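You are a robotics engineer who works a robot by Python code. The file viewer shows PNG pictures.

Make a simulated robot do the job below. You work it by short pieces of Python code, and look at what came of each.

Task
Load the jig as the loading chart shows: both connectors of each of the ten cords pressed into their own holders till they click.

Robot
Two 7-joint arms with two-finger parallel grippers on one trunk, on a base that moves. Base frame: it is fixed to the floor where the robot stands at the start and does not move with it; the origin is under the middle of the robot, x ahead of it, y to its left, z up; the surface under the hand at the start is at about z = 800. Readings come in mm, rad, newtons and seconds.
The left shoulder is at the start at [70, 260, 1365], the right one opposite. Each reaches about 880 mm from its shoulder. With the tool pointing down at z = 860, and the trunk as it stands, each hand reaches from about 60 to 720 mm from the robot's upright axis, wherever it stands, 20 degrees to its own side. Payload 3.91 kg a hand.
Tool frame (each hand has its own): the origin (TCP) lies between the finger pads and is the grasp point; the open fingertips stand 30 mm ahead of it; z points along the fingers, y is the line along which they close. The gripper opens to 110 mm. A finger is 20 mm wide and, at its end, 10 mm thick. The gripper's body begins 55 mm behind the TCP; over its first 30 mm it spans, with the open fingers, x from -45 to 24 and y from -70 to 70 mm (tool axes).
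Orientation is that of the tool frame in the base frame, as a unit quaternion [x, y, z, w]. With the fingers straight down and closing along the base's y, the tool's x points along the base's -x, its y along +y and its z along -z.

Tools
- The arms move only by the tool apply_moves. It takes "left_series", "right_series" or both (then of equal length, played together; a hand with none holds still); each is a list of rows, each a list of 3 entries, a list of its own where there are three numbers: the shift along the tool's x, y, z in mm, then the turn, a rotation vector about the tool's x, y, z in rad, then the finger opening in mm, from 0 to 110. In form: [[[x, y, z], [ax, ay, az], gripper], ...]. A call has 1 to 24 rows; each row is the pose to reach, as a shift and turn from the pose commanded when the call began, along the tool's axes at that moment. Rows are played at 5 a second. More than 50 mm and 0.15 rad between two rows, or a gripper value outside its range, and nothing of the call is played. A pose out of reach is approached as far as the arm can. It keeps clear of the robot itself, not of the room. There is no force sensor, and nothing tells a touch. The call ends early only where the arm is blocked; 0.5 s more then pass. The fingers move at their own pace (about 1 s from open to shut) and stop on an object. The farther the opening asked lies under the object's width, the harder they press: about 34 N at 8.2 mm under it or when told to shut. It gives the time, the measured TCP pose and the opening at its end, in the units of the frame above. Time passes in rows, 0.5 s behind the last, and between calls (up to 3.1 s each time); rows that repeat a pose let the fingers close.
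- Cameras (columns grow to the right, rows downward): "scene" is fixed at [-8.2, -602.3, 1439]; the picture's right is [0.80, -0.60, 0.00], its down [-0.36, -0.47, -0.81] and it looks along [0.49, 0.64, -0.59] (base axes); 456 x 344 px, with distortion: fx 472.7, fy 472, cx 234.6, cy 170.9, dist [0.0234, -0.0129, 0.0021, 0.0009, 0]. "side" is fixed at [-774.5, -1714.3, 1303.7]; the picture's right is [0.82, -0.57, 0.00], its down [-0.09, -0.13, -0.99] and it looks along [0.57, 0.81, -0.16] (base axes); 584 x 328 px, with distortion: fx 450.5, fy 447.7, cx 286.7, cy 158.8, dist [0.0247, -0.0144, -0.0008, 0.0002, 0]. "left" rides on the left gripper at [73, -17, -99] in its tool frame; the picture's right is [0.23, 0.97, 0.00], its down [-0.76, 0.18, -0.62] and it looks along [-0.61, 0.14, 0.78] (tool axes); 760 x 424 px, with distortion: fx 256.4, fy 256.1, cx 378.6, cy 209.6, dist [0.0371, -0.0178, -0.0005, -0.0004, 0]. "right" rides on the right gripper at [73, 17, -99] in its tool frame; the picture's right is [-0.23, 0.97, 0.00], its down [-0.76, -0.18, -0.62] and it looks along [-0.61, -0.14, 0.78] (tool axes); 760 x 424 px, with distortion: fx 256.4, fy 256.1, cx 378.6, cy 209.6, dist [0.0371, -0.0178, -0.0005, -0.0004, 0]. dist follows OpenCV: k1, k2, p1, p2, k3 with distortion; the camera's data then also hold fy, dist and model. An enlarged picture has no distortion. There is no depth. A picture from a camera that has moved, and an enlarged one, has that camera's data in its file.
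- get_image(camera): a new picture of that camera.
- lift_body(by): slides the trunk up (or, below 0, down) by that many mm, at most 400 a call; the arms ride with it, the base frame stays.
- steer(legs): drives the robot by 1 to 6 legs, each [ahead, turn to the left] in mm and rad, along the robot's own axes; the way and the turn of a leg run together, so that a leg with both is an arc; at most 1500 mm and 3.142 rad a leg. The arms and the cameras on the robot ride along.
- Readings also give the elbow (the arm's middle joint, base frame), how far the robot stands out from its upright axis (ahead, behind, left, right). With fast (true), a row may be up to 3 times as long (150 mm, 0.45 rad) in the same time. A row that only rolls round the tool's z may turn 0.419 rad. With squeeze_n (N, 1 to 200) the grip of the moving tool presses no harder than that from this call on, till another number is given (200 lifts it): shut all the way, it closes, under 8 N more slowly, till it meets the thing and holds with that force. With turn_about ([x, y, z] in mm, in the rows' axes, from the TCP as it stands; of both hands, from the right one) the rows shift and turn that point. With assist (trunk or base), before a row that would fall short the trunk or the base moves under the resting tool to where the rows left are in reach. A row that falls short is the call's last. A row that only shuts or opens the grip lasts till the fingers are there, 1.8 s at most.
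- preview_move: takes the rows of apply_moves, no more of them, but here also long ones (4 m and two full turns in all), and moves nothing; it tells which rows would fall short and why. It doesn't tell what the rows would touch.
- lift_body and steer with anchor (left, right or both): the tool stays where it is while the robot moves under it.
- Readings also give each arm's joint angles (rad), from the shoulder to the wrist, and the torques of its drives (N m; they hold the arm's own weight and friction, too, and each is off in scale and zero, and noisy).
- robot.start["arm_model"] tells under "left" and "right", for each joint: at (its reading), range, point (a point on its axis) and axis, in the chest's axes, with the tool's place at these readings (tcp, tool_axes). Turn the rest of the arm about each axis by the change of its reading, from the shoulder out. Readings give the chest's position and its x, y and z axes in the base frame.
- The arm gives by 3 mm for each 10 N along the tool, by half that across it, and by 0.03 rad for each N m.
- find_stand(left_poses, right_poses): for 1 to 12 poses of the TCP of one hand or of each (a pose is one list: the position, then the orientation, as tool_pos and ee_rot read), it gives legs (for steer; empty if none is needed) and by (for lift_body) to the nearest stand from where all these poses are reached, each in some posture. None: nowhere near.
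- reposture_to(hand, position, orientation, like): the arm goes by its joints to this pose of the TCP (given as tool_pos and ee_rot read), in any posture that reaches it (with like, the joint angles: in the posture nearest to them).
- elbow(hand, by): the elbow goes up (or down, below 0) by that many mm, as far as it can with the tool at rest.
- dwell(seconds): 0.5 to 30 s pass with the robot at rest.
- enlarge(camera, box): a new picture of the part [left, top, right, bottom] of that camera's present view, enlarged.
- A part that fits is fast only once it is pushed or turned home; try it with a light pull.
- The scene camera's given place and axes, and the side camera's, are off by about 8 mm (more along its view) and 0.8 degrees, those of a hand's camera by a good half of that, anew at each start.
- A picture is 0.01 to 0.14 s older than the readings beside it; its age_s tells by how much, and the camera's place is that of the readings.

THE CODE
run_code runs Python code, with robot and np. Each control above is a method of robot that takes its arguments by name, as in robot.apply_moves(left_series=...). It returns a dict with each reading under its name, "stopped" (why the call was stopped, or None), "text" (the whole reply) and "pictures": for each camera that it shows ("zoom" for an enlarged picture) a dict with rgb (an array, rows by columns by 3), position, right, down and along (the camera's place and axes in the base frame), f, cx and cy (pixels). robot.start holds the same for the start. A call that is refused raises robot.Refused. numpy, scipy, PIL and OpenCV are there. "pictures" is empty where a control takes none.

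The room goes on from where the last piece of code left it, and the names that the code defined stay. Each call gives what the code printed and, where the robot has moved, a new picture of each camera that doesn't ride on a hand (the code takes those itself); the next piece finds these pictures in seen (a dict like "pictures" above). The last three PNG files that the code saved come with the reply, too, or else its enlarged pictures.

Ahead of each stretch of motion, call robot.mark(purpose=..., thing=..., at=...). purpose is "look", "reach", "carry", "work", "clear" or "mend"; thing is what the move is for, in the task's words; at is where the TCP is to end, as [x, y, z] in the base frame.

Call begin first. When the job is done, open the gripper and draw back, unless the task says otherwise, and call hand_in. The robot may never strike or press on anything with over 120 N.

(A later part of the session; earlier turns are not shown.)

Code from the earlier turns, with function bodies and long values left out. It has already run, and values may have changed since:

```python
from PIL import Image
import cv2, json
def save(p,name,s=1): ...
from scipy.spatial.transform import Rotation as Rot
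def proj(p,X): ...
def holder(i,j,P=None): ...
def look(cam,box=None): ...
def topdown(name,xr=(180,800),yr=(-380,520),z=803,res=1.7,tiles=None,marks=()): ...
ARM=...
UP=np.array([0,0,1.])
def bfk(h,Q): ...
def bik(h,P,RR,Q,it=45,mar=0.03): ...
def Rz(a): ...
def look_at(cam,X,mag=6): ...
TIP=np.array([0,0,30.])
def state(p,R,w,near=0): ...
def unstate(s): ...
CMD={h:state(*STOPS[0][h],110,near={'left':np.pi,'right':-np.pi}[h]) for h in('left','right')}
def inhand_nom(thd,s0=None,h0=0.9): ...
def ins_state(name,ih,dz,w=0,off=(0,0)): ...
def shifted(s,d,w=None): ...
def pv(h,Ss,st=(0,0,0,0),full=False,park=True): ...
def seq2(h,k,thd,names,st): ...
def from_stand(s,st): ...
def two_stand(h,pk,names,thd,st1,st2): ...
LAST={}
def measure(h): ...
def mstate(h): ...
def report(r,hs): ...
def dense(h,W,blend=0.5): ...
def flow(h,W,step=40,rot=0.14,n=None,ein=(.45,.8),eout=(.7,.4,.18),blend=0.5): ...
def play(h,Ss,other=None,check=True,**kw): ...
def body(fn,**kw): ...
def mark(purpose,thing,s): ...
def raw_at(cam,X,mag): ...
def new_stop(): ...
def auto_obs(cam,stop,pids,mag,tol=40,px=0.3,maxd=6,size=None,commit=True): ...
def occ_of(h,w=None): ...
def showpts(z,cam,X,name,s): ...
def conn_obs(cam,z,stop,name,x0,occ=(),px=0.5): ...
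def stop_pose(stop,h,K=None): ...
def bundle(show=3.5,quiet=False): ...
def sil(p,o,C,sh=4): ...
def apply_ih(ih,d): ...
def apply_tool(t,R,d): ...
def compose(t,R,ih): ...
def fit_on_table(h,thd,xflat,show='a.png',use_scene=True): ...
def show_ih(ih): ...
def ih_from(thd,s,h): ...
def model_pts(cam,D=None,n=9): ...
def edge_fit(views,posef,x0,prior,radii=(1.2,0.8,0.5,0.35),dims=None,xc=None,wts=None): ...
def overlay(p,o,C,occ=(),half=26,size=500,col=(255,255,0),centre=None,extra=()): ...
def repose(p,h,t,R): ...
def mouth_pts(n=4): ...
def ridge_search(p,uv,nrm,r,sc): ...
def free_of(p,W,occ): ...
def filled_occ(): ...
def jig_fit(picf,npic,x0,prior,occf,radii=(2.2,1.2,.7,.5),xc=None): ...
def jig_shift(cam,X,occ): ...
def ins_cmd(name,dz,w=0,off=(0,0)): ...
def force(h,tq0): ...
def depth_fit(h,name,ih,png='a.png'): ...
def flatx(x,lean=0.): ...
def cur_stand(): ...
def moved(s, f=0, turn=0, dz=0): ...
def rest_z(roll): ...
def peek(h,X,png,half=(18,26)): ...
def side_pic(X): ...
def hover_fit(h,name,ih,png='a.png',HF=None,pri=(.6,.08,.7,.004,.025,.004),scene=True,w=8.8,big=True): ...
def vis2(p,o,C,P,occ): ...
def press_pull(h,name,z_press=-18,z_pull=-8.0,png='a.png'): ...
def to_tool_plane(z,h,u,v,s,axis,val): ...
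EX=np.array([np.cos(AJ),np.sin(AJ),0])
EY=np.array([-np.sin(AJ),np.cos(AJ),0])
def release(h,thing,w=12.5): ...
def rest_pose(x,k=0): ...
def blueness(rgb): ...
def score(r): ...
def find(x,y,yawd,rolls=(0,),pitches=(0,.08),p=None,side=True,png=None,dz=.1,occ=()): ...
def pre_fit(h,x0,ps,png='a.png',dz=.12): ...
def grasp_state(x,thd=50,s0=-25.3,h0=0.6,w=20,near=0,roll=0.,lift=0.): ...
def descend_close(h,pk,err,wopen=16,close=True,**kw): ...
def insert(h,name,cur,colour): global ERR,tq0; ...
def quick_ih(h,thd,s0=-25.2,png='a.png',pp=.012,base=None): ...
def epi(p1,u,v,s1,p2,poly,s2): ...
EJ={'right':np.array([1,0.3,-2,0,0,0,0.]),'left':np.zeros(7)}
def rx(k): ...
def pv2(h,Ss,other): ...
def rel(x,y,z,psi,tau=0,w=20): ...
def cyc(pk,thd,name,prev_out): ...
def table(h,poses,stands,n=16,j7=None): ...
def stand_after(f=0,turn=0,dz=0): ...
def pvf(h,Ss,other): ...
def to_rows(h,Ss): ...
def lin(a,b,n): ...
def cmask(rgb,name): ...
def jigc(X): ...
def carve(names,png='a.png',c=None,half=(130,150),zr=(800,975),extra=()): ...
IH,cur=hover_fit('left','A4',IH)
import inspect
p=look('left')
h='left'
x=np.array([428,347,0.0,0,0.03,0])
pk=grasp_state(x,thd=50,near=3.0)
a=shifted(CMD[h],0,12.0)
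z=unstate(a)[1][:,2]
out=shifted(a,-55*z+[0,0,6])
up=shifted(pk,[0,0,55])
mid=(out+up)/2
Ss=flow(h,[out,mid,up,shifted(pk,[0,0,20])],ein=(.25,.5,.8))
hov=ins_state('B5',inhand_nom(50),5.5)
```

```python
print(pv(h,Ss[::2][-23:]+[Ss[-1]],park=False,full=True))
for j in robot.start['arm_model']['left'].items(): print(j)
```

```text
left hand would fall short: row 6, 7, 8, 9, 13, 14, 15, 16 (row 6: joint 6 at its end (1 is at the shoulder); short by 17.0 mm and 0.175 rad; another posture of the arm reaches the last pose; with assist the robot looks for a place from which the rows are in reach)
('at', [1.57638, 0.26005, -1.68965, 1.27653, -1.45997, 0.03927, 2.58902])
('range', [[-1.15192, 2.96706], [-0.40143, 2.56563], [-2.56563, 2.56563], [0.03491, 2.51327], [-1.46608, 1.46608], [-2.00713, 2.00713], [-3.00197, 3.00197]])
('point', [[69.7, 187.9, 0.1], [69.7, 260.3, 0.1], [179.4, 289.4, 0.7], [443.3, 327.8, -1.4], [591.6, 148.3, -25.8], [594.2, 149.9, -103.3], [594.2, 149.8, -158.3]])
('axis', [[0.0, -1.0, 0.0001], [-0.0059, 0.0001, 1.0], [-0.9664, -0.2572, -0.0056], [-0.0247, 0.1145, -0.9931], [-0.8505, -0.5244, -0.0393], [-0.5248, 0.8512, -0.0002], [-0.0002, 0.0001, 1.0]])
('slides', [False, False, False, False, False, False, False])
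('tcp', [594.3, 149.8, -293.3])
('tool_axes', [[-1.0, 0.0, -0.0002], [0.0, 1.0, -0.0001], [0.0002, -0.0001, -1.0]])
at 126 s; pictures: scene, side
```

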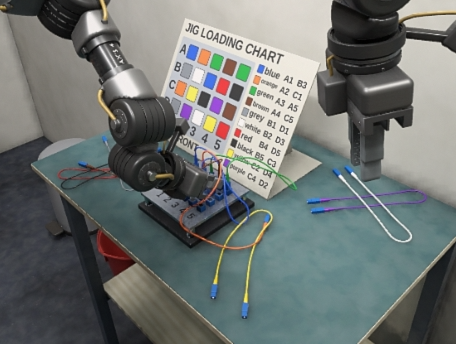

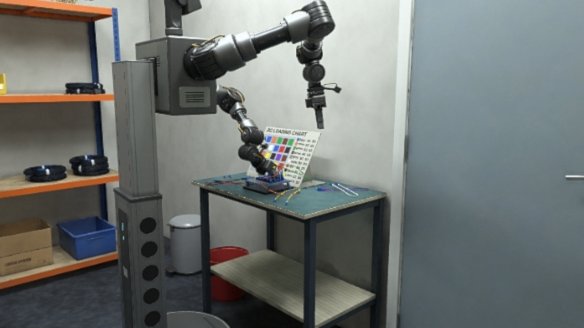

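```python
print(ARM['left']['rng']);print(cur_stand())
m,Q=table(h,[out,up,pk,hov],[stand_after()]);print(m,Q)
def sub(Ss,n=24): return [Ss[i] for i in np.unique(np.round(np.linspace(0,len(Ss)-1,min(n,len(Ss)))).astype(int))]
for psi,tau in((0.9,0.1),(0.6,0.2),(1.6,-0.0),(1.2,-0.2)):
    mid=np.array([350,170,950,psi,tau,0,20]);mid2=np.array([385,300,915,2.5,-0.3,0,20])
    Ss=flow(h,[out,mid,mid2,up,shifted(pk,[0,0,20])],ein=(.25,.5,.8));print(psi,tau,len(Ss),pv(h,sub(Ss),park=False,full=True)[:200])
```

```text
[[-1.15  2.97]
 [-0.4   2.57]
 [-2.57  2.57]
 [ 0.03  2.51]
 [-1.47  1.47]
 [-2.01  2.01]
 [-3.    3.  ]]
[-159.6   -41.2     0.01]
[[0.45 0.89 1.06 0.53]] [[[ 1.    0.27 -1.99  1.75  0.14 -1.56 -1.23]
  [ 0.63  0.94 -1.22  1.63 -0.32 -0.68  1.56]
  [ 0.58  0.85 -1.26  1.45 -0.18 -0.59  1.46]
  [ 0.85  0.23 -1.83  1.57  0.4  -1.43 -1.63]]]
0.9 0.1 30 left hand would fall short: row 9, 10, 11, 12, 13, 14, 21, 22, 23, 24 (row 9: joint 6 at its end (1 is at the shoulder); short by 11.0 mm and 0.105 rad; another posture of the arm reaches the last pos
0.6 0.2 30 left hand would fall short: row 9, 10, 11, 12, 13, 21, 22, 23, 24 (row 9: joint 6 at its end (1 is at the shoulder); short by 9.0 mm and 0.087 rad; another posture of the arm reaches the last pose; wi
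1.6 -0.0 29 left hand would fall short: row 9, 10, 11, 12, 13, 14, 21, 22, 23, 24 (row 9: joint 6 at its end (1 is at the shoulder); short by 13.0 mm and 0.122 rad; another posture of the arm reaches the last pos
1.2 -0.2 30 left hand would fall short: row 9, 10, 11, 12, 13, 14, 21, 22, 23, 24 (row 9: joint 6 at its end (1 is at the shoulder); short by 13.0 mm and 0.122 rad; another posture of the arm reaches the last pos
at 126 s; pictures: scene, side
```

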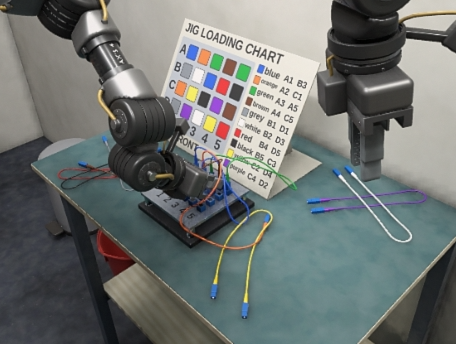

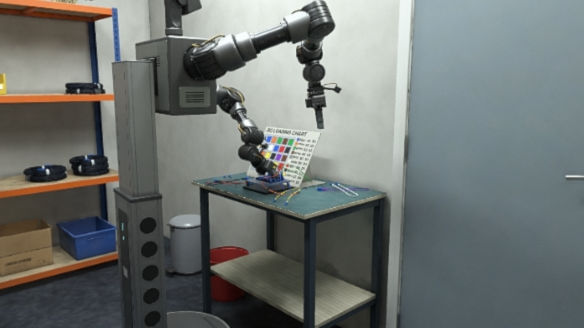

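```python
def trace(h,Ss,q0=None,st=None):
    st=st or stand_after();B=Rz(st[2]);q=np.array(q0 if q0 is not None else LAST[h+'_joint angles'],float)[None];o=[]
    for s in Ss:
        p,R=unstate(s);q,e,_=bik(h,(B.T@(p-[st[0],st[1],st[3]]))[None],(B.T@R)[None],q,it=15,mar=0.0);o.append(np.r_[q[0],e[0]])
    return np.array(o)
S2=sub(Ss);print(np.c_[np.arange(1,25),np.array(S2)[:,:5],trace(h,S2)])
print(LAST["left joints allow a turn about the tool's z of"])
```

```text
[[  1.   407.29  41.6  875.08   0.13   0.93   1.19   0.02  -2.17   1.48  -0.99  -1.25   0.07   0.  ]
 [  2.   393.08  42.36 888.28   0.15   0.9    1.13   0.06  -2.     1.53  -1.2   -1.32   0.12   0.  ]
 [  3.   372.92  61.25 910.08   0.32   0.73   0.57   0.13  -0.9    1.61  -1.47  -1.72  -0.52   0.  ]
 [  4.   367.95  72.55 916.61   0.41   0.63   0.42   0.01  -0.54   1.63  -1.46  -1.85  -0.8    0.  ]
 [  5.   364.43  84.04 921.84   0.51   0.53   0.36  -0.09  -0.31   1.65  -1.39  -1.93  -1.01   0.  ]
 [  6.   361.83  95.65 926.24   0.6    0.43   0.34  -0.17  -0.14   1.65  -1.31  -1.99  -1.16   0.  ]
 [  7.   358.37 119.38 933.35   0.8    0.24   0.33  -0.13  -0.14   1.71  -0.68  -2.01  -1.57   0.  ]
 [  8.   357.28 131.76 936.1    0.9    0.15   0.36   0.01  -0.36   1.72  -0.    -2.01  -1.91   0.01]
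 [  9.   356.67 144.49 938.23   1.01   0.06   0.35   0.02  -0.33   1.71   0.17  -2.01  -1.99   0.05]
 [ 10.   356.59 157.56 939.67   1.12  -0.01   0.33  -0.12  -0.     1.7   -0.23  -2.01  -1.78   0.07]
 [ 11.   358.15 184.52 940.25   1.36  -0.13   0.33  -0.07  -0.01   1.69   0.17  -2.01  -1.91   0.09]
 [ 12.   359.86 198.27 939.29   1.49  -0.18   0.35  -0.19   0.29   1.69  -0.23  -2.01  -1.66   0.08]
 [ 13.   362.21 212.09 937.46   1.62  -0.22   0.34  -0.1    0.16   1.69   0.17  -2.01  -1.79   0.07]
 [ 14.   365.18 225.87 934.76   1.76  -0.24   0.39  -0.19   0.41   1.69  -0.18  -2.01  -1.54   0.04]
 [ 15.   372.47 252.92 927.25   2.03  -0.27   0.4   -0.16   0.45   1.68  -0.1   -1.97  -1.4    0.  ]
 [ 16.   376.33 266.05 922.78   2.17  -0.29   0.4   -0.15   0.47   1.68  -0.06  -1.93  -1.33   0.  ]
 [ 17.   380.31 278.82 917.74   2.3   -0.31   0.39  -0.14   0.49   1.68  -0.01  -1.88  -1.27   0.  ]
 [ 18.   384.45 291.13 912.03   2.43  -0.34   0.38  -0.14   0.52   1.68   0.03  -1.82  -1.21   0.  ]
 [ 19.   393.27 313.62 897.9    2.69  -0.42   0.37  -0.18   0.6    1.67   0.11  -1.66  -1.13   0.  ]
 [ 20.   398.01 323.17 888.99   2.82  -0.48   0.37  -0.22   0.67   1.67   0.14  -1.56  -1.13   0.  ]
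 [ 21.   402.87 331.85 878.58   2.93  -0.55   0.4   -0.28   0.78   1.66   0.15  -1.44  -1.15   0.  ]
 [ 22.   407.74 340.52 865.58   3.05  -0.62   0.44  -0.35   0.93   1.64   0.12  -1.3   -1.17   0.  ]
 [ 23.   411.37 347.   834.29   3.14  -0.67   0.5   -0.39   1.12   1.55   0.02  -1.13  -1.18   0.  ]
 [ 24.   411.37 347.   827.27   3.14  -0.67   0.5   -0.39   1.13   1.52   0.    -1.11  -1.18   0.  ]]
[3.491, -6.109]
at 126 s; pictures: none, as the robot has not moved
```

```python
def slerp_s(a,b,u,pos=None,w=None):
    Ra=unstate(a)[1];Rb=unstate(b)[1];v=Rot.from_matrix(Ra.T@Rb).as_rotvec();n=np.linalg.norm(v);Rm=unstate((np.array(a)+b)/2)[1]
    cands=[v,v*(1-2*np.pi/n)] if n>1.5 else [v]
    v=min(cands,key=lambda c:Rot.from_matrix(Rm.T@Ra@Rot.from_rotvec(c/2).as_matrix()).magnitude())
    R=Ra@Rot.from_rotvec(v*u).as_matrix();s=np.array(a)+(np.array(b)-a)*u
    if pos is not None: s[:3]=pos
    return state(s[:3]-R@TIP,R,s[6] if w is None else w,s[3])
def via(a,b,pts,us=None,w=None):
    us=us or [(k+1)/(len(pts)+1) for k in range(len(pts))];return [slerp_s(a,b,u,p,w) for u,p in zip(us,pts)]
W=[out]+via(out,up,[[345,90,940],[350,200,950],[385,310,920]],[.12,.5,.88],20)+[up,shifted(pk,[0,0,20])]
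print(np.array(W));Ss=flow(h,W,ein=(.25,.5,.8));S2=sub(Ss);print(len(Ss),pv(h,S2,park=False,full=True)[:200]);print(np.c_[np.array(S2)[:,:6],trace(h,S2)])
def hand_pts(s):
    t,R=unstate(s);P=[[x,y,z] for x in(-45,24) for y in(-70,70) for z in(-55,-85)]+[[x,y,z] for x in(55,95) for y in(-40,40) for z in(-85,-125)]+[[x,y,30] for x in(-10,10) for y in(-20,20)]
    return t+np.array(P)@R.T
print([int(hand_pts(s)[:16,2].min()) for s in S2])
```

```text
[[370.94  36.86 907.68   0.13   0.93  -0.    12.  ]
 [345.    90.   940.     0.39   0.87  -0.26  20.  ]
 [350.   200.   950.     1.64   0.13  -0.75  20.  ]
 [385.   310.   920.     2.88  -0.62  -0.26  20.  ]
 [411.37 347.   862.27   3.14  -0.67   0.    20.  ]
 [411.37 347.   827.27   3.14  -0.67   0.    20.  ]]
27 every row is in reach
[[407.17  41.58 875.18   0.13   0.93  -0.     1.19   0.02  -2.17   1.48  -0.99  -1.25   0.07   0.  ]
 [392.53  40.84 888.51   0.14   0.92  -0.01   1.14   0.06  -2.04   1.54  -1.16  -1.34   0.12   0.  ]
 [370.49  48.09 909.89   0.18   0.92  -0.05   0.9    0.17  -1.59   1.64  -1.47  -1.59   0.06   0.  ]
 [356.21  67.34 926.07   0.28   0.89  -0.15   0.69   0.25  -1.25   1.78  -1.47  -1.73  -0.12   0.  ]
 [348.81  97.59 937.33   0.52   0.78  -0.29   0.5    0.29  -0.92   1.89  -1.33  -1.76  -0.29   0.  ]
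 [347.6  110.81 940.29   0.65   0.71  -0.35   0.42   0.28  -0.78   1.92  -1.26  -1.76  -0.35   0.  ]
 [347.13 123.65 942.48   0.78   0.64  -0.41   0.37   0.27  -0.67   1.95  -1.2   -1.74  -0.38   0.  ]
 [347.2  136.34 944.12   0.92   0.56  -0.47   0.32   0.27  -0.58   1.98  -1.15  -1.72  -0.39   0.  ]
 [347.71 149.07 945.34   1.06   0.47  -0.52   0.29   0.27  -0.51   2.    -1.1   -1.7   -0.36   0.  ]
 [348.68 162.49 946.08   1.21   0.38  -0.57   0.26   0.28  -0.45   2.01  -1.05  -1.67  -0.31   0.  ]
 [350.2  176.75 946.22   1.37   0.29  -0.61   0.23   0.29  -0.39   2.02  -1.01  -1.64  -0.27   0.  ]
 [352.32 191.66 945.64   1.54   0.18  -0.62   0.21   0.29  -0.33   2.03  -0.96  -1.62  -0.23   0.  ]
 [358.3  221.78 942.23   1.88  -0.02  -0.61   0.15   0.24  -0.16   2.01  -0.87  -1.58  -0.21   0.  ]
 [361.94 236.13 939.56   2.04  -0.12  -0.57   0.13   0.19  -0.05   2.    -0.83  -1.56  -0.23   0.  ]
 [365.83 249.64 936.41   2.2   -0.21  -0.53   0.12   0.12   0.06   1.98  -0.8   -1.54  -0.26   0.  ]
 [369.88 262.36 932.88   2.34  -0.29  -0.47   0.13   0.05   0.18   1.95  -0.77  -1.52  -0.28   0.  ]
 [374.06 274.78 928.72   2.48  -0.37  -0.41   0.13   0.01   0.28   1.93  -0.74  -1.49  -0.28   0.  ]
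 [378.47 287.03 923.72   2.61  -0.45  -0.35   0.13  -0.02   0.35   1.9   -0.7   -1.45  -0.26   0.  ]
 [383.24 299.22 917.5    2.74  -0.52  -0.29   0.13  -0.04   0.4    1.88  -0.66  -1.39  -0.22   0.  ]
 [388.64 311.52 909.29   2.86  -0.58  -0.23   0.13  -0.04   0.43   1.84  -0.61  -1.32  -0.17   0.  ]
 [405.12 338.23 874.26   3.08  -0.66  -0.06   0.16  -0.05   0.52   1.68  -0.52  -1.16  -0.1    0.  ]
 [411.08 346.59 850.23   3.14  -0.67  -0.     0.17  -0.04   0.54   1.58  -0.48  -1.08  -0.08   0.  ]
 [411.37 347.   834.4    3.14  -0.67   0.     0.16  -0.03   0.53   1.53  -0.45  -1.03  -0.1    0.  ]
 [411.37 347.   827.27   3.14  -0.67   0.     0.16  -0.03   0.52   1.51  -0.43  -1.    -0.11   0.  ]]
[890, 903, 922, 933, 944, 948, 952, 955, 958, 960, 962, 965, 971, 970, 968, 967, 965, 961, 956, 942, 904, 881, 865, 858]
at 126 s; pictures: scene, side
```

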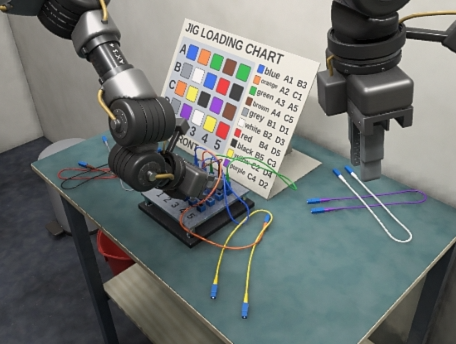

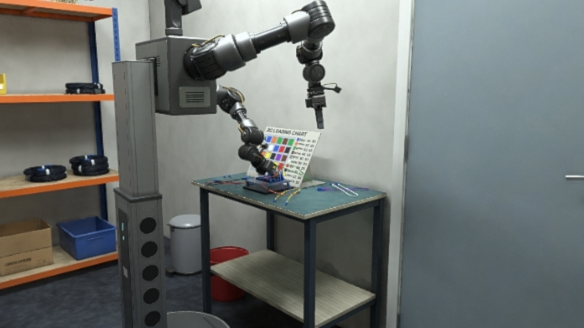

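```python
hov=ins_state('B5',inhand_nom(50),5.5);over=shifted(hov,-50*EX+[0,0,70])
Wb=[pk,up]+via(up,over,[[385,310,930],[350,200,965],[340,80,965]],[.12,.5,.88],0)+[over,shifted(hov,-40*EX+[0,0,10]),hov,ins_state('B5',inhand_nom(50),-18)]
allS=W+Wb;print(len(allS),pv(h,allS,park=False,full=True)[:300])
D=dense(h,allS,0.01)[::12];T=trace(h,D);print(np.c_[D[:,:3],T][::3])
t_,Rt_,pts_,_=bfk(h,T[:,:7]);st=stand_after();print((pts_[::6,3]+[st[0],st[1],st[3]]).round())
```

```text
15 every row is in reach
[[414.52  42.54 868.6    1.2    0.    -2.22   1.45  -0.92  -1.22   0.04   0.  ]
 [371.41  36.94 907.27   0.94   0.13  -1.67   1.61  -1.47  -1.56   0.07   0.  ]
 [367.18  44.57 912.37   0.86   0.18  -1.53   1.65  -1.47  -1.62  -0.01   0.  ]
 [345.14  89.81 939.84   0.58   0.31  -1.09   1.9   -1.4   -1.77  -0.18   0.  ]
 [346.4  120.84 942.8    0.39   0.29  -0.73   1.95  -1.18  -1.74  -0.38   0.  ]
 [350.03 199.75 949.92   0.38   0.55  -0.72   2.07  -0.96  -1.54   0.29   0.  ]
 [364.54 245.71 937.53   0.13   0.13   0.05   1.98  -0.9   -1.55  -0.18   0.  ]
 [384.97 309.8  919.94   0.09   0.04   0.35   1.89  -0.67  -1.28   0.     0.  ]
 [399.52 330.38 888.21   0.12   0.03   0.42   1.74  -0.61  -1.18   0.05   0.  ]
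 [411.33 346.94 862.24   0.15   0.02   0.48   1.61  -0.56  -1.09   0.08   0.  ]
 [411.37 347.   838.26   0.14   0.04   0.44   1.54  -0.49  -1.01   0.05   0.  ]
 [411.37 347.   827.2    0.13   0.05   0.43   1.5   -0.46  -0.98   0.03   0.  ]
 [411.37 347.   810.85   0.13   0.05   0.41   1.45  -0.43  -0.92   0.01   0.  ]
 [411.37 347.   807.62   0.13   0.05   0.4    1.44  -0.42  -0.91   0.     0.  ]
 [411.37 347.   859.86   0.15   0.02   0.47   1.6   -0.56  -1.08   0.08   0.  ]
 [411.16 346.7  862.81   0.15   0.02   0.48   1.61  -0.57  -1.09   0.09   0.  ]
 [385.22 310.31 929.42   0.13  -0.01   0.44   1.9   -0.79  -1.32   0.03   0.  ]
 [384.65 308.9  930.35   0.13  -0.01   0.44   1.9   -0.81  -1.33   0.02   0.  ]
 [350.23 200.7  964.76   0.21   0.25  -0.21   2.09  -1.35  -1.59   0.13   0.  ]
 [348.55 182.58 965.     0.18   0.1   -0.09   2.08  -1.34  -1.66  -0.21   0.  ]
 [340.06  80.56 964.99   0.38   0.18  -0.71   1.98  -1.47  -1.83  -0.5    0.  ]
 [341.45  60.14 961.11   0.42   0.16  -0.78   1.93  -1.47  -1.84  -0.54   0.  ]
 [345.16   9.44 951.08   0.54   0.1   -1.     1.78  -1.47  -1.85  -0.6    0.  ]
 [349.29   9.7  926.19   0.66   0.12  -1.21   1.69  -1.47  -1.75  -0.37   0.  ]
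 [355.15  10.47 891.25   0.89   0.09  -1.64   1.56  -1.39  -1.55  -0.03   0.  ]
 [376.93  13.3  885.61   1.04   0.06  -1.86   1.52  -1.22  -1.38  -0.     0.  ]
 [394.68  15.62 881.05   1.11   0.04  -1.97   1.48  -1.08  -1.29  -0.04   0.  ]
 [394.75  15.63 868.95   1.12   0.02  -2.04   1.45  -1.01  -1.27  -0.05   0.  ]]
[[ 257.  196. 1225.]
 [ 197.  256. 1133.]
 [  71.  308. 1046.]
 [  -9.  271. 1011.]
 [ -16.  243. 1007.]
 [ -10.  247. 1008.]
 [ -12.  251. 1008.]
 [  -6.  242. 1009.]
 [ -14.  229. 1006.]
 [  15.  308. 1024.]
 [  72.  268. 1038.]
 [ 120.  230. 1062.]
 [ 205.  221. 1139.]
 [ 245.  205. 1200.]]
at 126 s; pictures: scene, side
```

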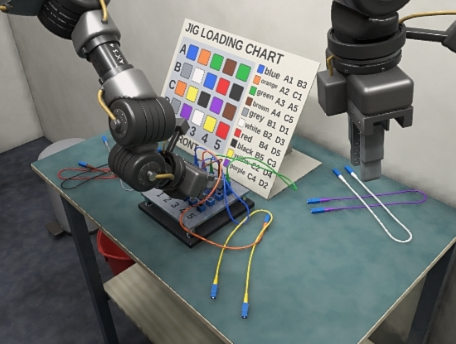

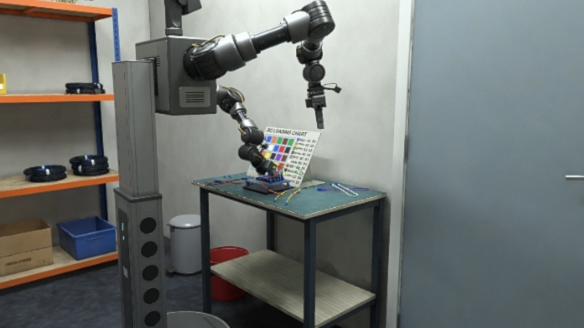

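```python
out=release(h,'brown connector in A4',w=12.0)
mark('reach','black connector',pk)
r=play(h,flow(h,W,ein=(.25,.5,.8)));print(r['left_elbow'])
x,err=pre_fit(h,x,None)
save(look('left'),'b.png',1.6);save(look_at('scene',holder(1,2)+[0,0,25],4),'c.png',2.2)
```

```text
t=126.6 left tip [415.87  42.27 867.1 ] err [ 1.35 -0.27 -1.5 ] [-0.0005, -0.0015, 0.0012] w 11.7 q [ 1.21 -0.   -2.24  1.44 -0.9  -1.2   0.03] chest 1378.1
t=132.9 left tip [412.91 346.06 824.31] err [ 1.54 -0.94 -2.96] [-0.0018, 0.0025, 0.0008] w 19.8 q [ 0.21 -0.1   0.61  1.49 -0.38 -1.03 -0.28] chest 1376.9
[6.8, 201.2, 1010.2]
conn [425.05 343.4 ] yaw 3.2 dz -0.0 pitch 2.6 roll -0.5 tool corr [0.16 0.17 0.04] [127] 0.32
err [ 1.7  -0.77 -2.92] [-0.0018, 0.0024, 0.0008]
at 133 s; pictures: scene, side, a.png, b.png, c.png
```

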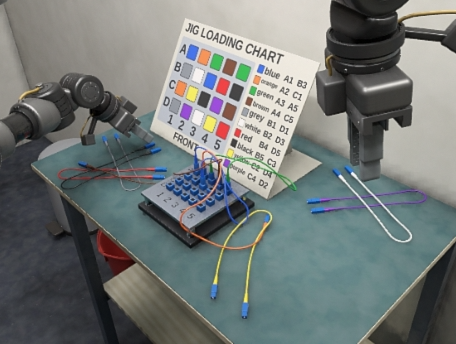

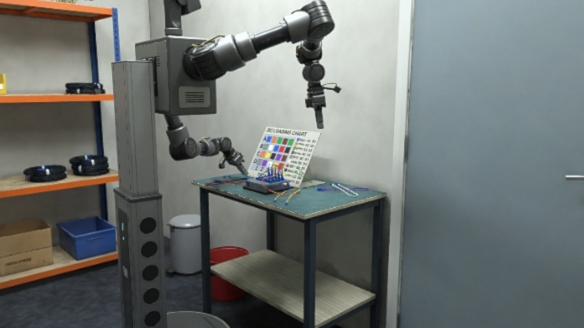

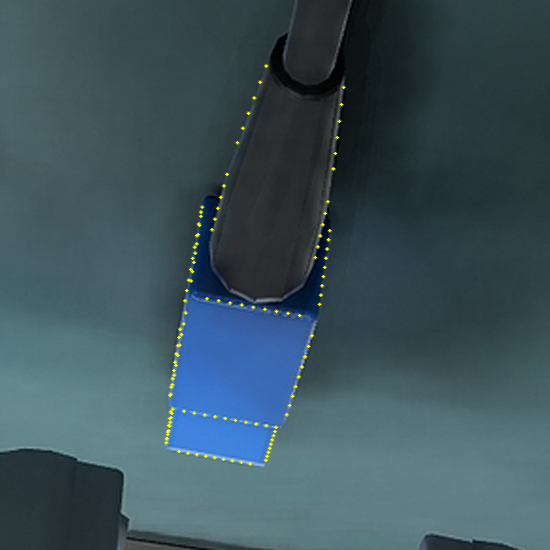

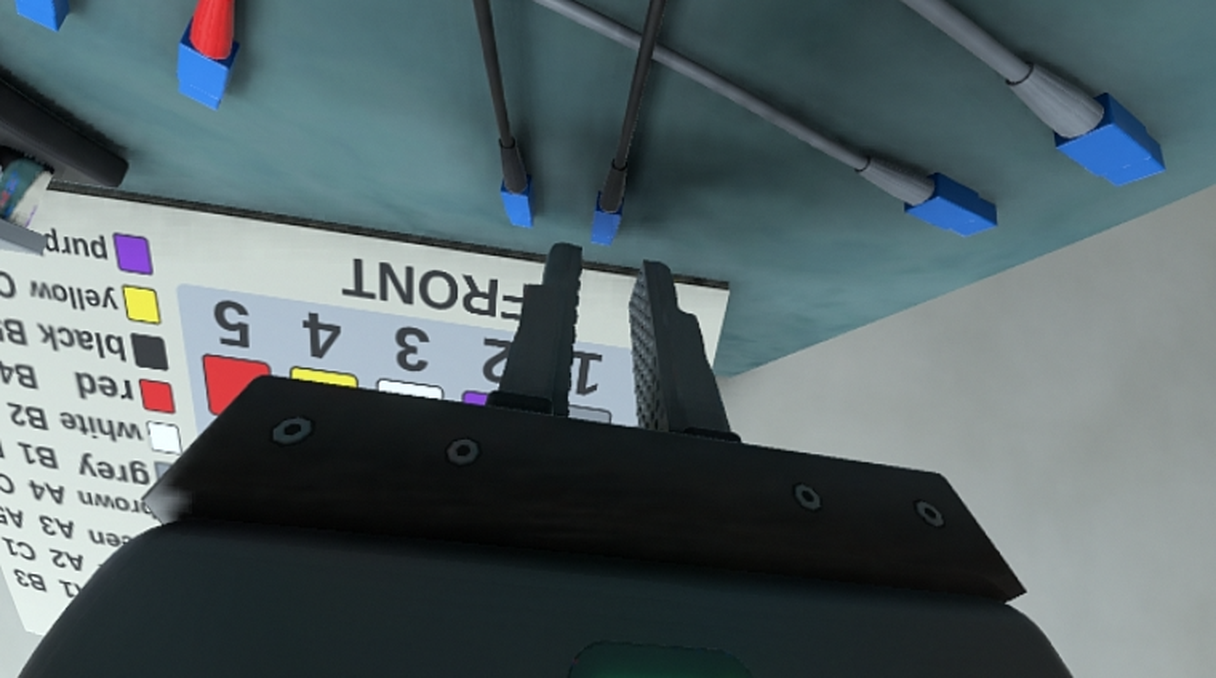

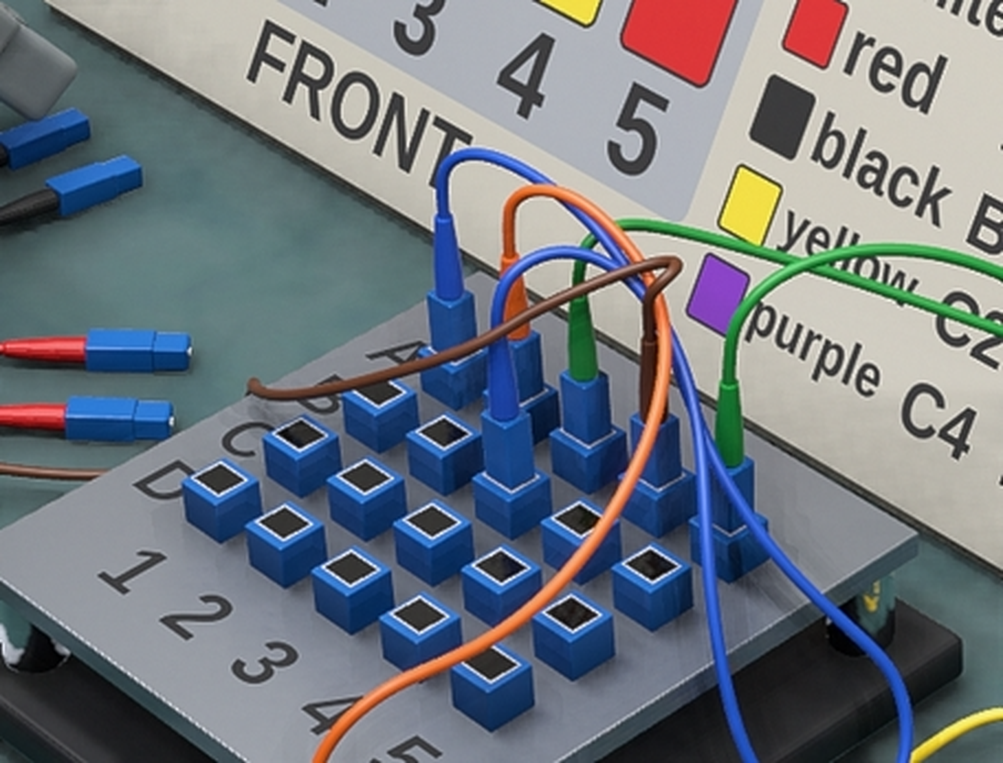

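```python
pS=look_at('scene',holder(1,3)+[0,0,15],4);pD=look_at('side',holder(1,3)+[0,0,15],6);print(pD['rgb'].shape)
c=proj(pD,holder(1,3)+[0,0,15])[0];s=2.6
Image.fromarray(cv2.warpAffine(pD['rgb'],np.array([[s,0,500-c[0]*s],[0,s,400-c[1]*s]]),(1000,800),flags=cv2.INTER_CUBIC)).save('a.png')
```

```text
(327, 584, 3)
at 133 s; pictures: a.png
```

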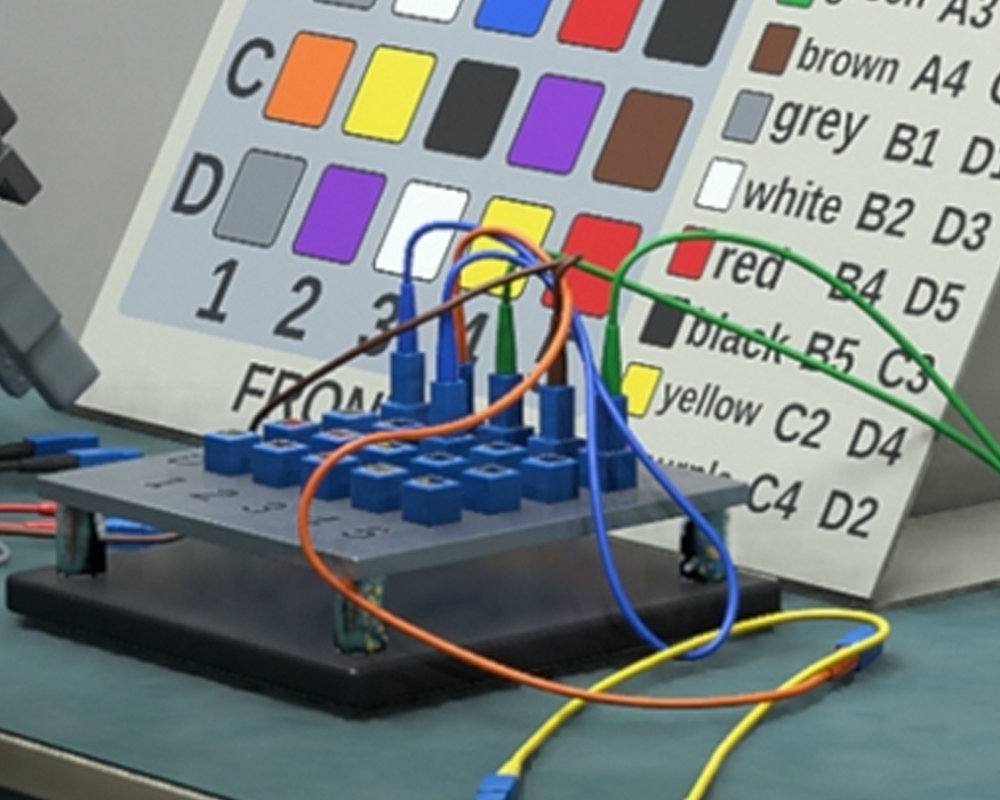

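```python
carve(['orange','blue','brown'],'a.png',half=(110,110))
def curve3(nm,ps_,c=None,half=(70,80),zr=(850,960)):
    c=holder(1.5,2);g=np.mgrid[-half[0]:half[0]:1.,-half[1]:half[1]:1.,zr[0]:zr[1]:1.].reshape(3,-1).T;P=c*[1,1,0]+g[:,:1]*EX+g[:,1:2]*EY+g[:,2:]*UP
    ok=np.ones(len(P),bool)
    for p in ps_:
        uv=np.round(proj(p,P)).astype(int);m=cmask(p['rgb'],nm);Hh,Ww=m.shape;ins=(uv[:,0]>=0)&(uv[:,0]<Ww)&(uv[:,1]>=0)&(uv[:,1]<Hh);ok&=ins&m[np.clip(uv[:,1],0,Hh-1),np.clip(uv[:,0],0,Ww-1)]
    return jigc(P[ok])
J=curve3('orange',[pS,pD])
for r0 in np.arange(0,4.1,.25):
    k=(abs(J[:,0]-r0)<.125)&(J[:,1]>3.8)
    if k.any(): print(r0,np.percentile(J[k,1],[10,50,90]),np.percentile(J[k,2],[10,50,90]))
```

```text
0.0 [4.   4.12 4.25] [34.39 41.39 47.39]
0.25 [4.29 4.42 4.54] [35.39 42.39 49.39]
0.5 [4.54 4.67 4.79] [33.39 42.39 49.99]
0.75 [4.75 4.92 5.04] [33.39 42.39 52.39]
1.0 [4.92 5.12 5.29] [31.09 43.39 54.39]
1.25 [5.04 5.25 5.54] [28.39 38.39 57.39]
1.5 [3.96 5.21 5.79] [25.39 33.39 67.39]
1.75 [4.12 5.25 5.93] [22.39 26.39 68.39]
2.0 [4.54 5.29 5.42] [21.39 24.39 71.39]
2.25 [5.29 5.37 5.46] [20.39 22.39 24.39]
2.5 [5.32 5.42 5.5 ] [19.39 20.39 22.39]
2.75 [5.37 5.46 5.54] [18.39 19.39 21.39]
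3.0 [5.37 5.46 5.54] [17.39 19.39 20.39]
3.25 [5.37 5.46 5.54] [17.39 18.39 19.39]
3.5 [5.37 5.46 5.54] [17.39 18.39 19.39]
3.75 [5.37 5.46 5.54] [18.39 18.39 19.39]
4.0 [5.37 5.42 5.5 ] [18.39 19.39 19.39]
at 133 s; pictures: a.png
```

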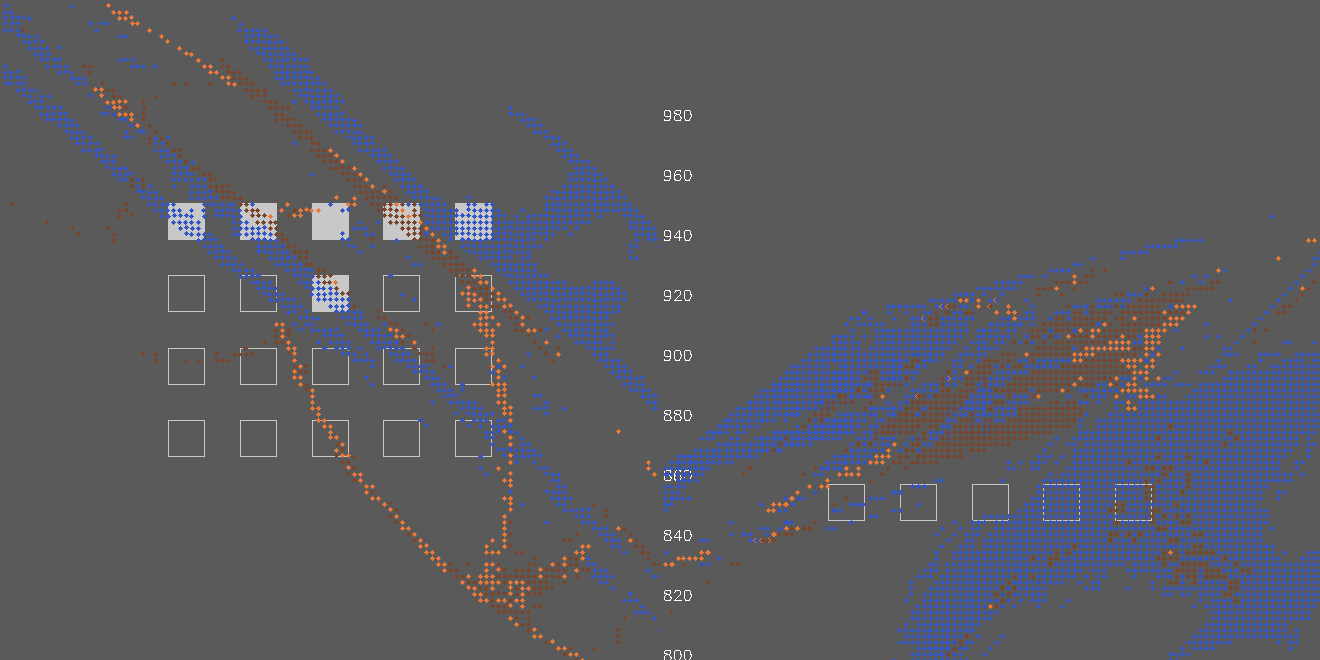

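```python
pk=grasp_state(x,thd=50,near=3.0);r=descend_close(h,pk,err);IH=quick_ih(h,50,png='a.png');print(r['left_gripper_width'])
topdown('b.png',xr=(160,480),yr=(130,490),res=2.6,tiles=[[l,t,l+110,t+83] for t in(110,160) for l in(20,95)])
```

```text
t=134.6 left tip [408.28 341.9  808.4 ] err [ 1.46 -1.36 -2.01] [-0.004, 0.0004, 0.0005] w 7.9 q [ 0.18 -0.1   0.55  1.47 -0.26 -0.98 -0.29] chest 1376.9
in hand [58] 0.3 slant 50.97 deg, finger corner s -26.93 h 2.09, nose y 0.01, yaw 0.02 roll -0.01
7.9
at 135 s; pictures: scene, side, a.png, b.png
```

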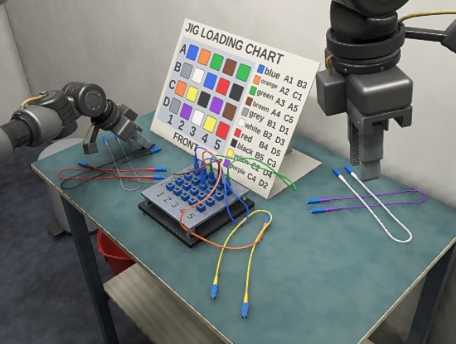

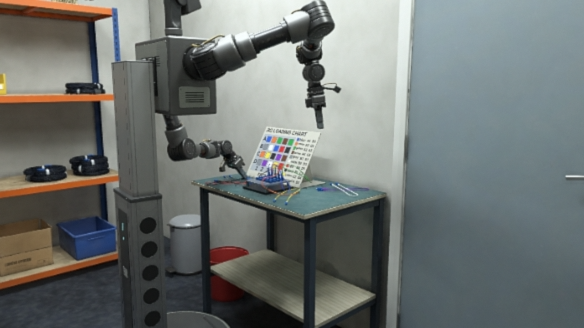

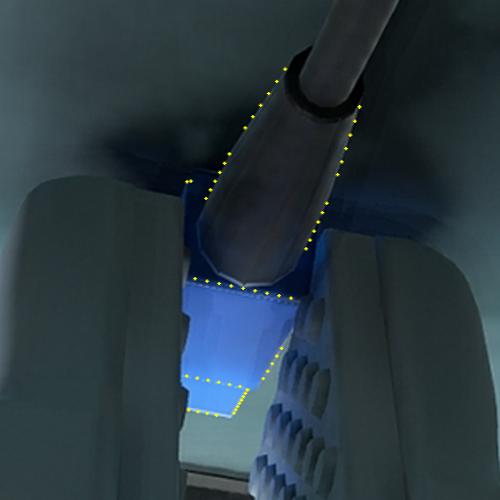

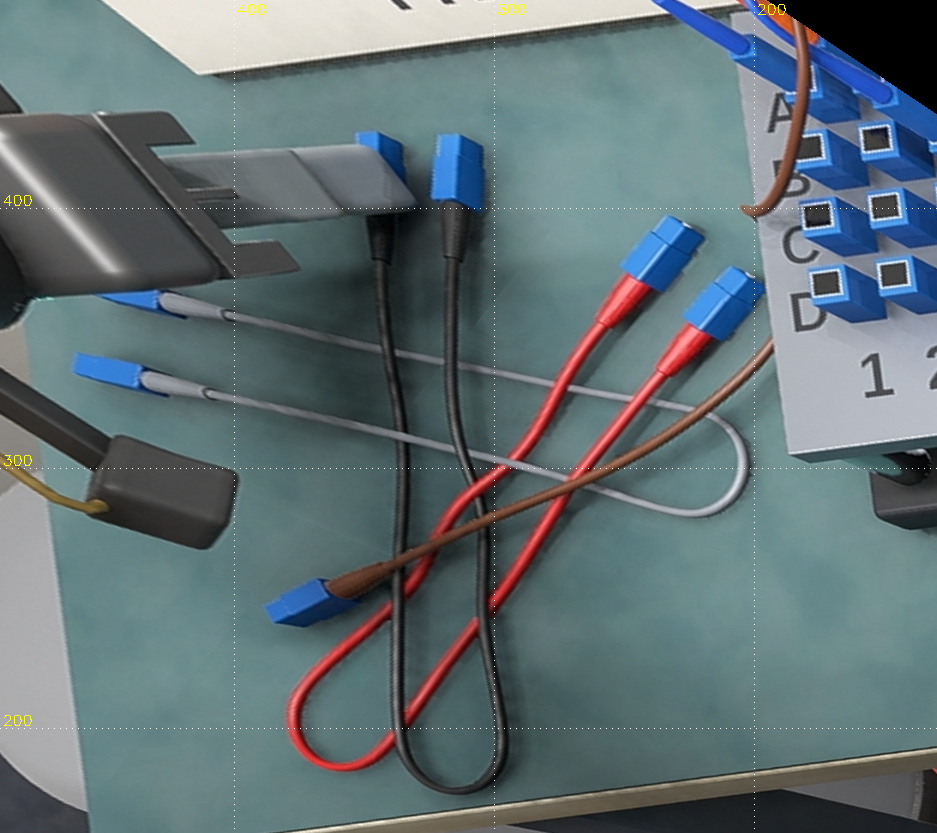

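```python
def at(name,dz,ahead=0,left=0,ih=None,hh=None): return ins_state(name,IH if ih is None else ih,dz,0,(ahead,left))-np.r_[np.array(EJ[hh or h])[:3],0,0,0,0]
print(EJ);EJ['left']=np.array([1.0,-0.5,-1.8,0,0,0,0])
hov=at('B5',5.5);over=at('B5',65,-42,24);up=shifted(CMD[h],[0,0,55])
Wc=[up]+via(up,over,[[385,310,925],[355,200,960],[345,95,962]],[.12,.5,.9],0)+[over,at('B5',5,-38,20),at('B5',4.5,-30,-2),at('B5',5,-12,-1),hov]
mark('carry','black connector to B5',hov)
Ss=flow(h,Wc[:-3],ein=(.3,.6),eout=(.7,.5,.4));a0=CMD[h].copy();CMD[h]=Ss[-1];S3=flow(h,Wc[-3:],step=13,ein=(),eout=(.7,.45,.25));CMD[h]=a0;Ss+=S3
print(len(Ss),np.array(Ss)[-14:,:3]);r=play(h,Ss);print(r['left_elbow'])
IH,cur=hover_fit(h,'B5',IH)
topdown('c.png',xr=(160,480),yr=(130,490),res=2.6,tiles=[[l,t,l+110,t+83] for t in(110,160) for l in(20,95)])
```

```text
{'right': array([ 1. ,  0.3, -2. ,  0. ,  0. ,  0. ,  0. ]), 'left': array([ 1.5, -1. , -2. ,  0. ,  0. ,  0. ,  0. ])}
33 [[347.49 116.6  960.66]
 [346.77 103.9  959.86]
 [346.26  89.88 958.37]
 [346.21  72.62 955.31]
 [347.66  46.33 944.06]
 [349.76  33.27 920.31]
 [351.25  31.83 900.47]
 [352.43  30.92 884.57]
 [357.99  20.94 884.34]
 [365.92  12.86 884.23]
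 [377.04  12.74 884.47]
 [384.88  14.31 884.74]
 [389.91  15.39 884.95]
 [392.7   15.99 885.07]]
t=142.2 left tip [392.47  16.02 881.47] err [-0.22  0.02 -3.6 ] [0.0009, 0.0006, 0.0008] w 7.9 q [ 1.05  0.1  -1.88  1.51 -0.96 -1.38 -0.26] chest 1377.1
[229.2, 230.3, 1178.7]
tool corr [0.89 0.48 0.92] [0.0005, 0.0003, 0.0008] [128, 17] 0.35
in hand d [ 0.74  0.09 -0.01] [-0.001, 0.0, 0.012] depth -0.04 [58, 82, 52] 0.5 slant 50.96 deg, finger corner s -27.67 h 2.10, nose y 0.35, yaw 0.72 roll 0.04
NOSE from B5 ahead -0.20 left 0.74 up 3.93 | tilt about ahead -0.011 left -0.001 up 0.002
at 142 s; pictures: scene, side, a.png, b.png, c.png
```

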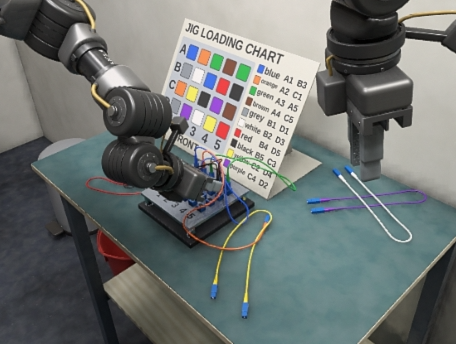

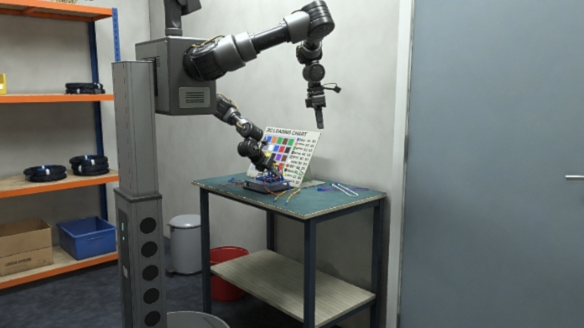

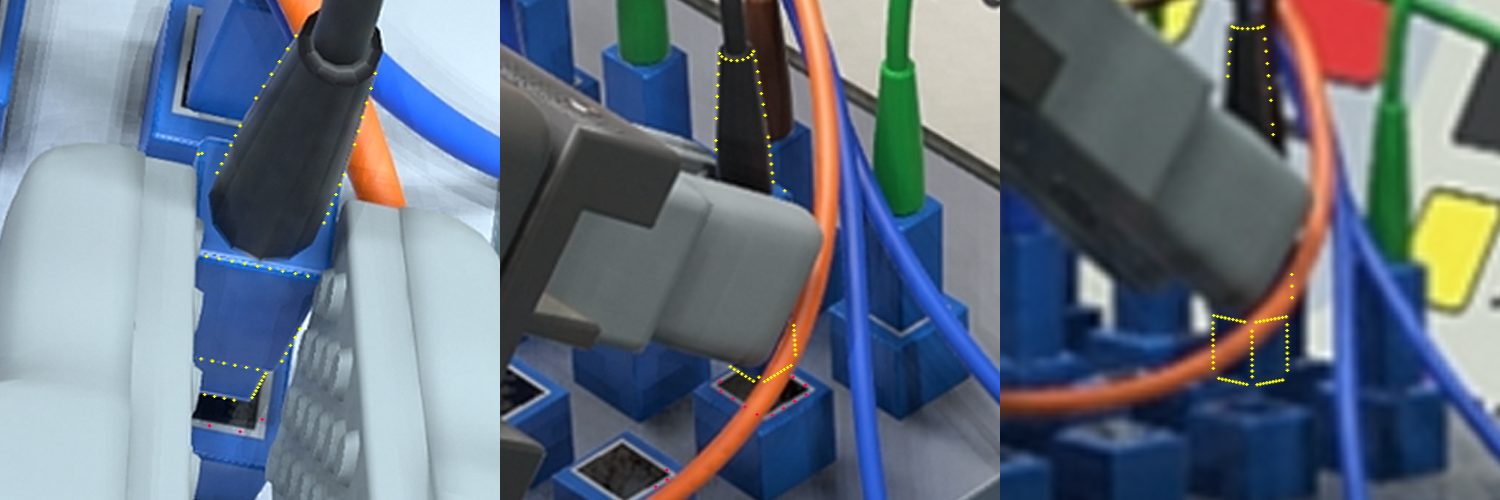

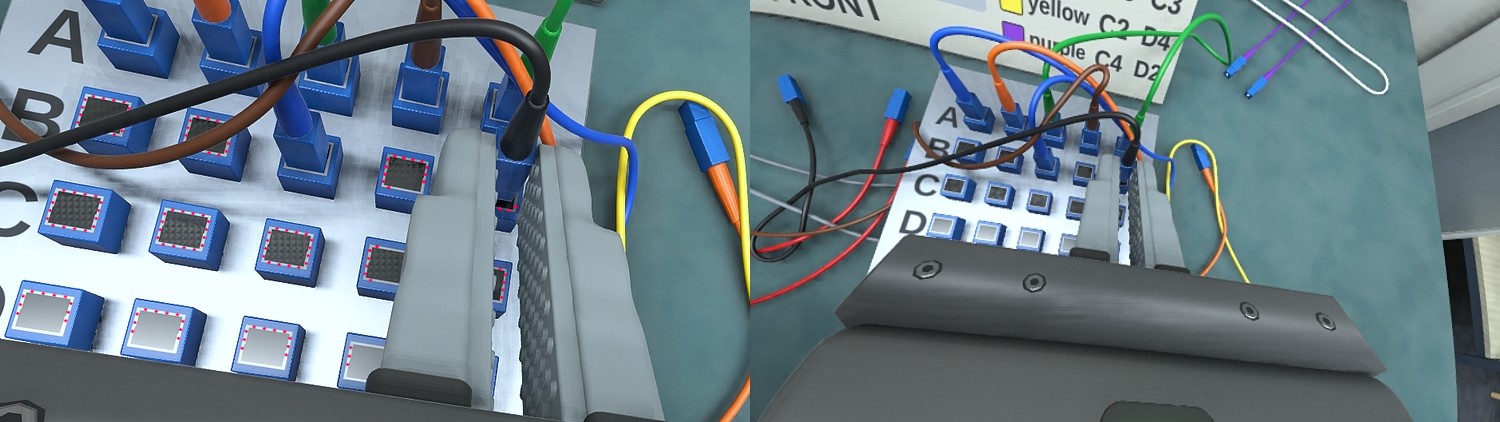

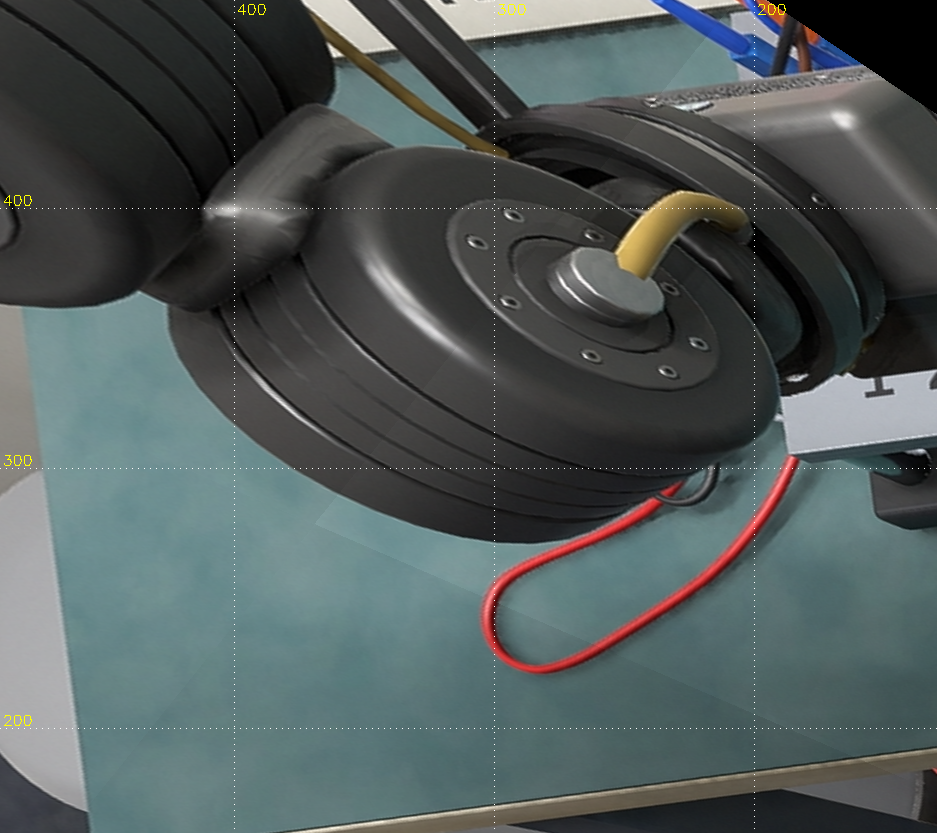

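```python
print(insert(h,'B5',cur,'black'))
save(look('left',[0,40,260,330]),'c.png',2.3)
```

```text
t=143.5 left tip [394.62  14.61 875.89] err [ 1.59 -0.47 -0.76] [0.001, 0.0083, 0.0066] w 7.9 q [ 1.06  0.08 -1.91  1.48 -0.93 -1.37 -0.26] chest 1375.3
force [-0.21 -2.54 -5.84]
nose from B5 ahead 0.29 left -0.45 up -2.85 | tilt 0.005 -0.007 -0.000 [126, 19] 0.32 lag [ 0.22 -0.51  1.62]
t=145.4 left tip [394.21  14.28 869.02] err [ 1.18 -0.8  -4.13] [-0.0038, -0.0063, 0.005] w 7.9 q [ 1.06  0.07 -1.94  1.47 -0.9  -1.34 -0.26] chest 1375.3
force [ 3.13 -1.72  3.22]
nose from B5 ahead 0.34 left -0.35 up -10.63 | tilt 0.003 0.006 -0.005 [129, 24] 0.31 lag [ 0.5  -0.33 -2.6 ]
SEATED B5
True
at 145 s; pictures: scene, side, b.png, a.png, c.png
```

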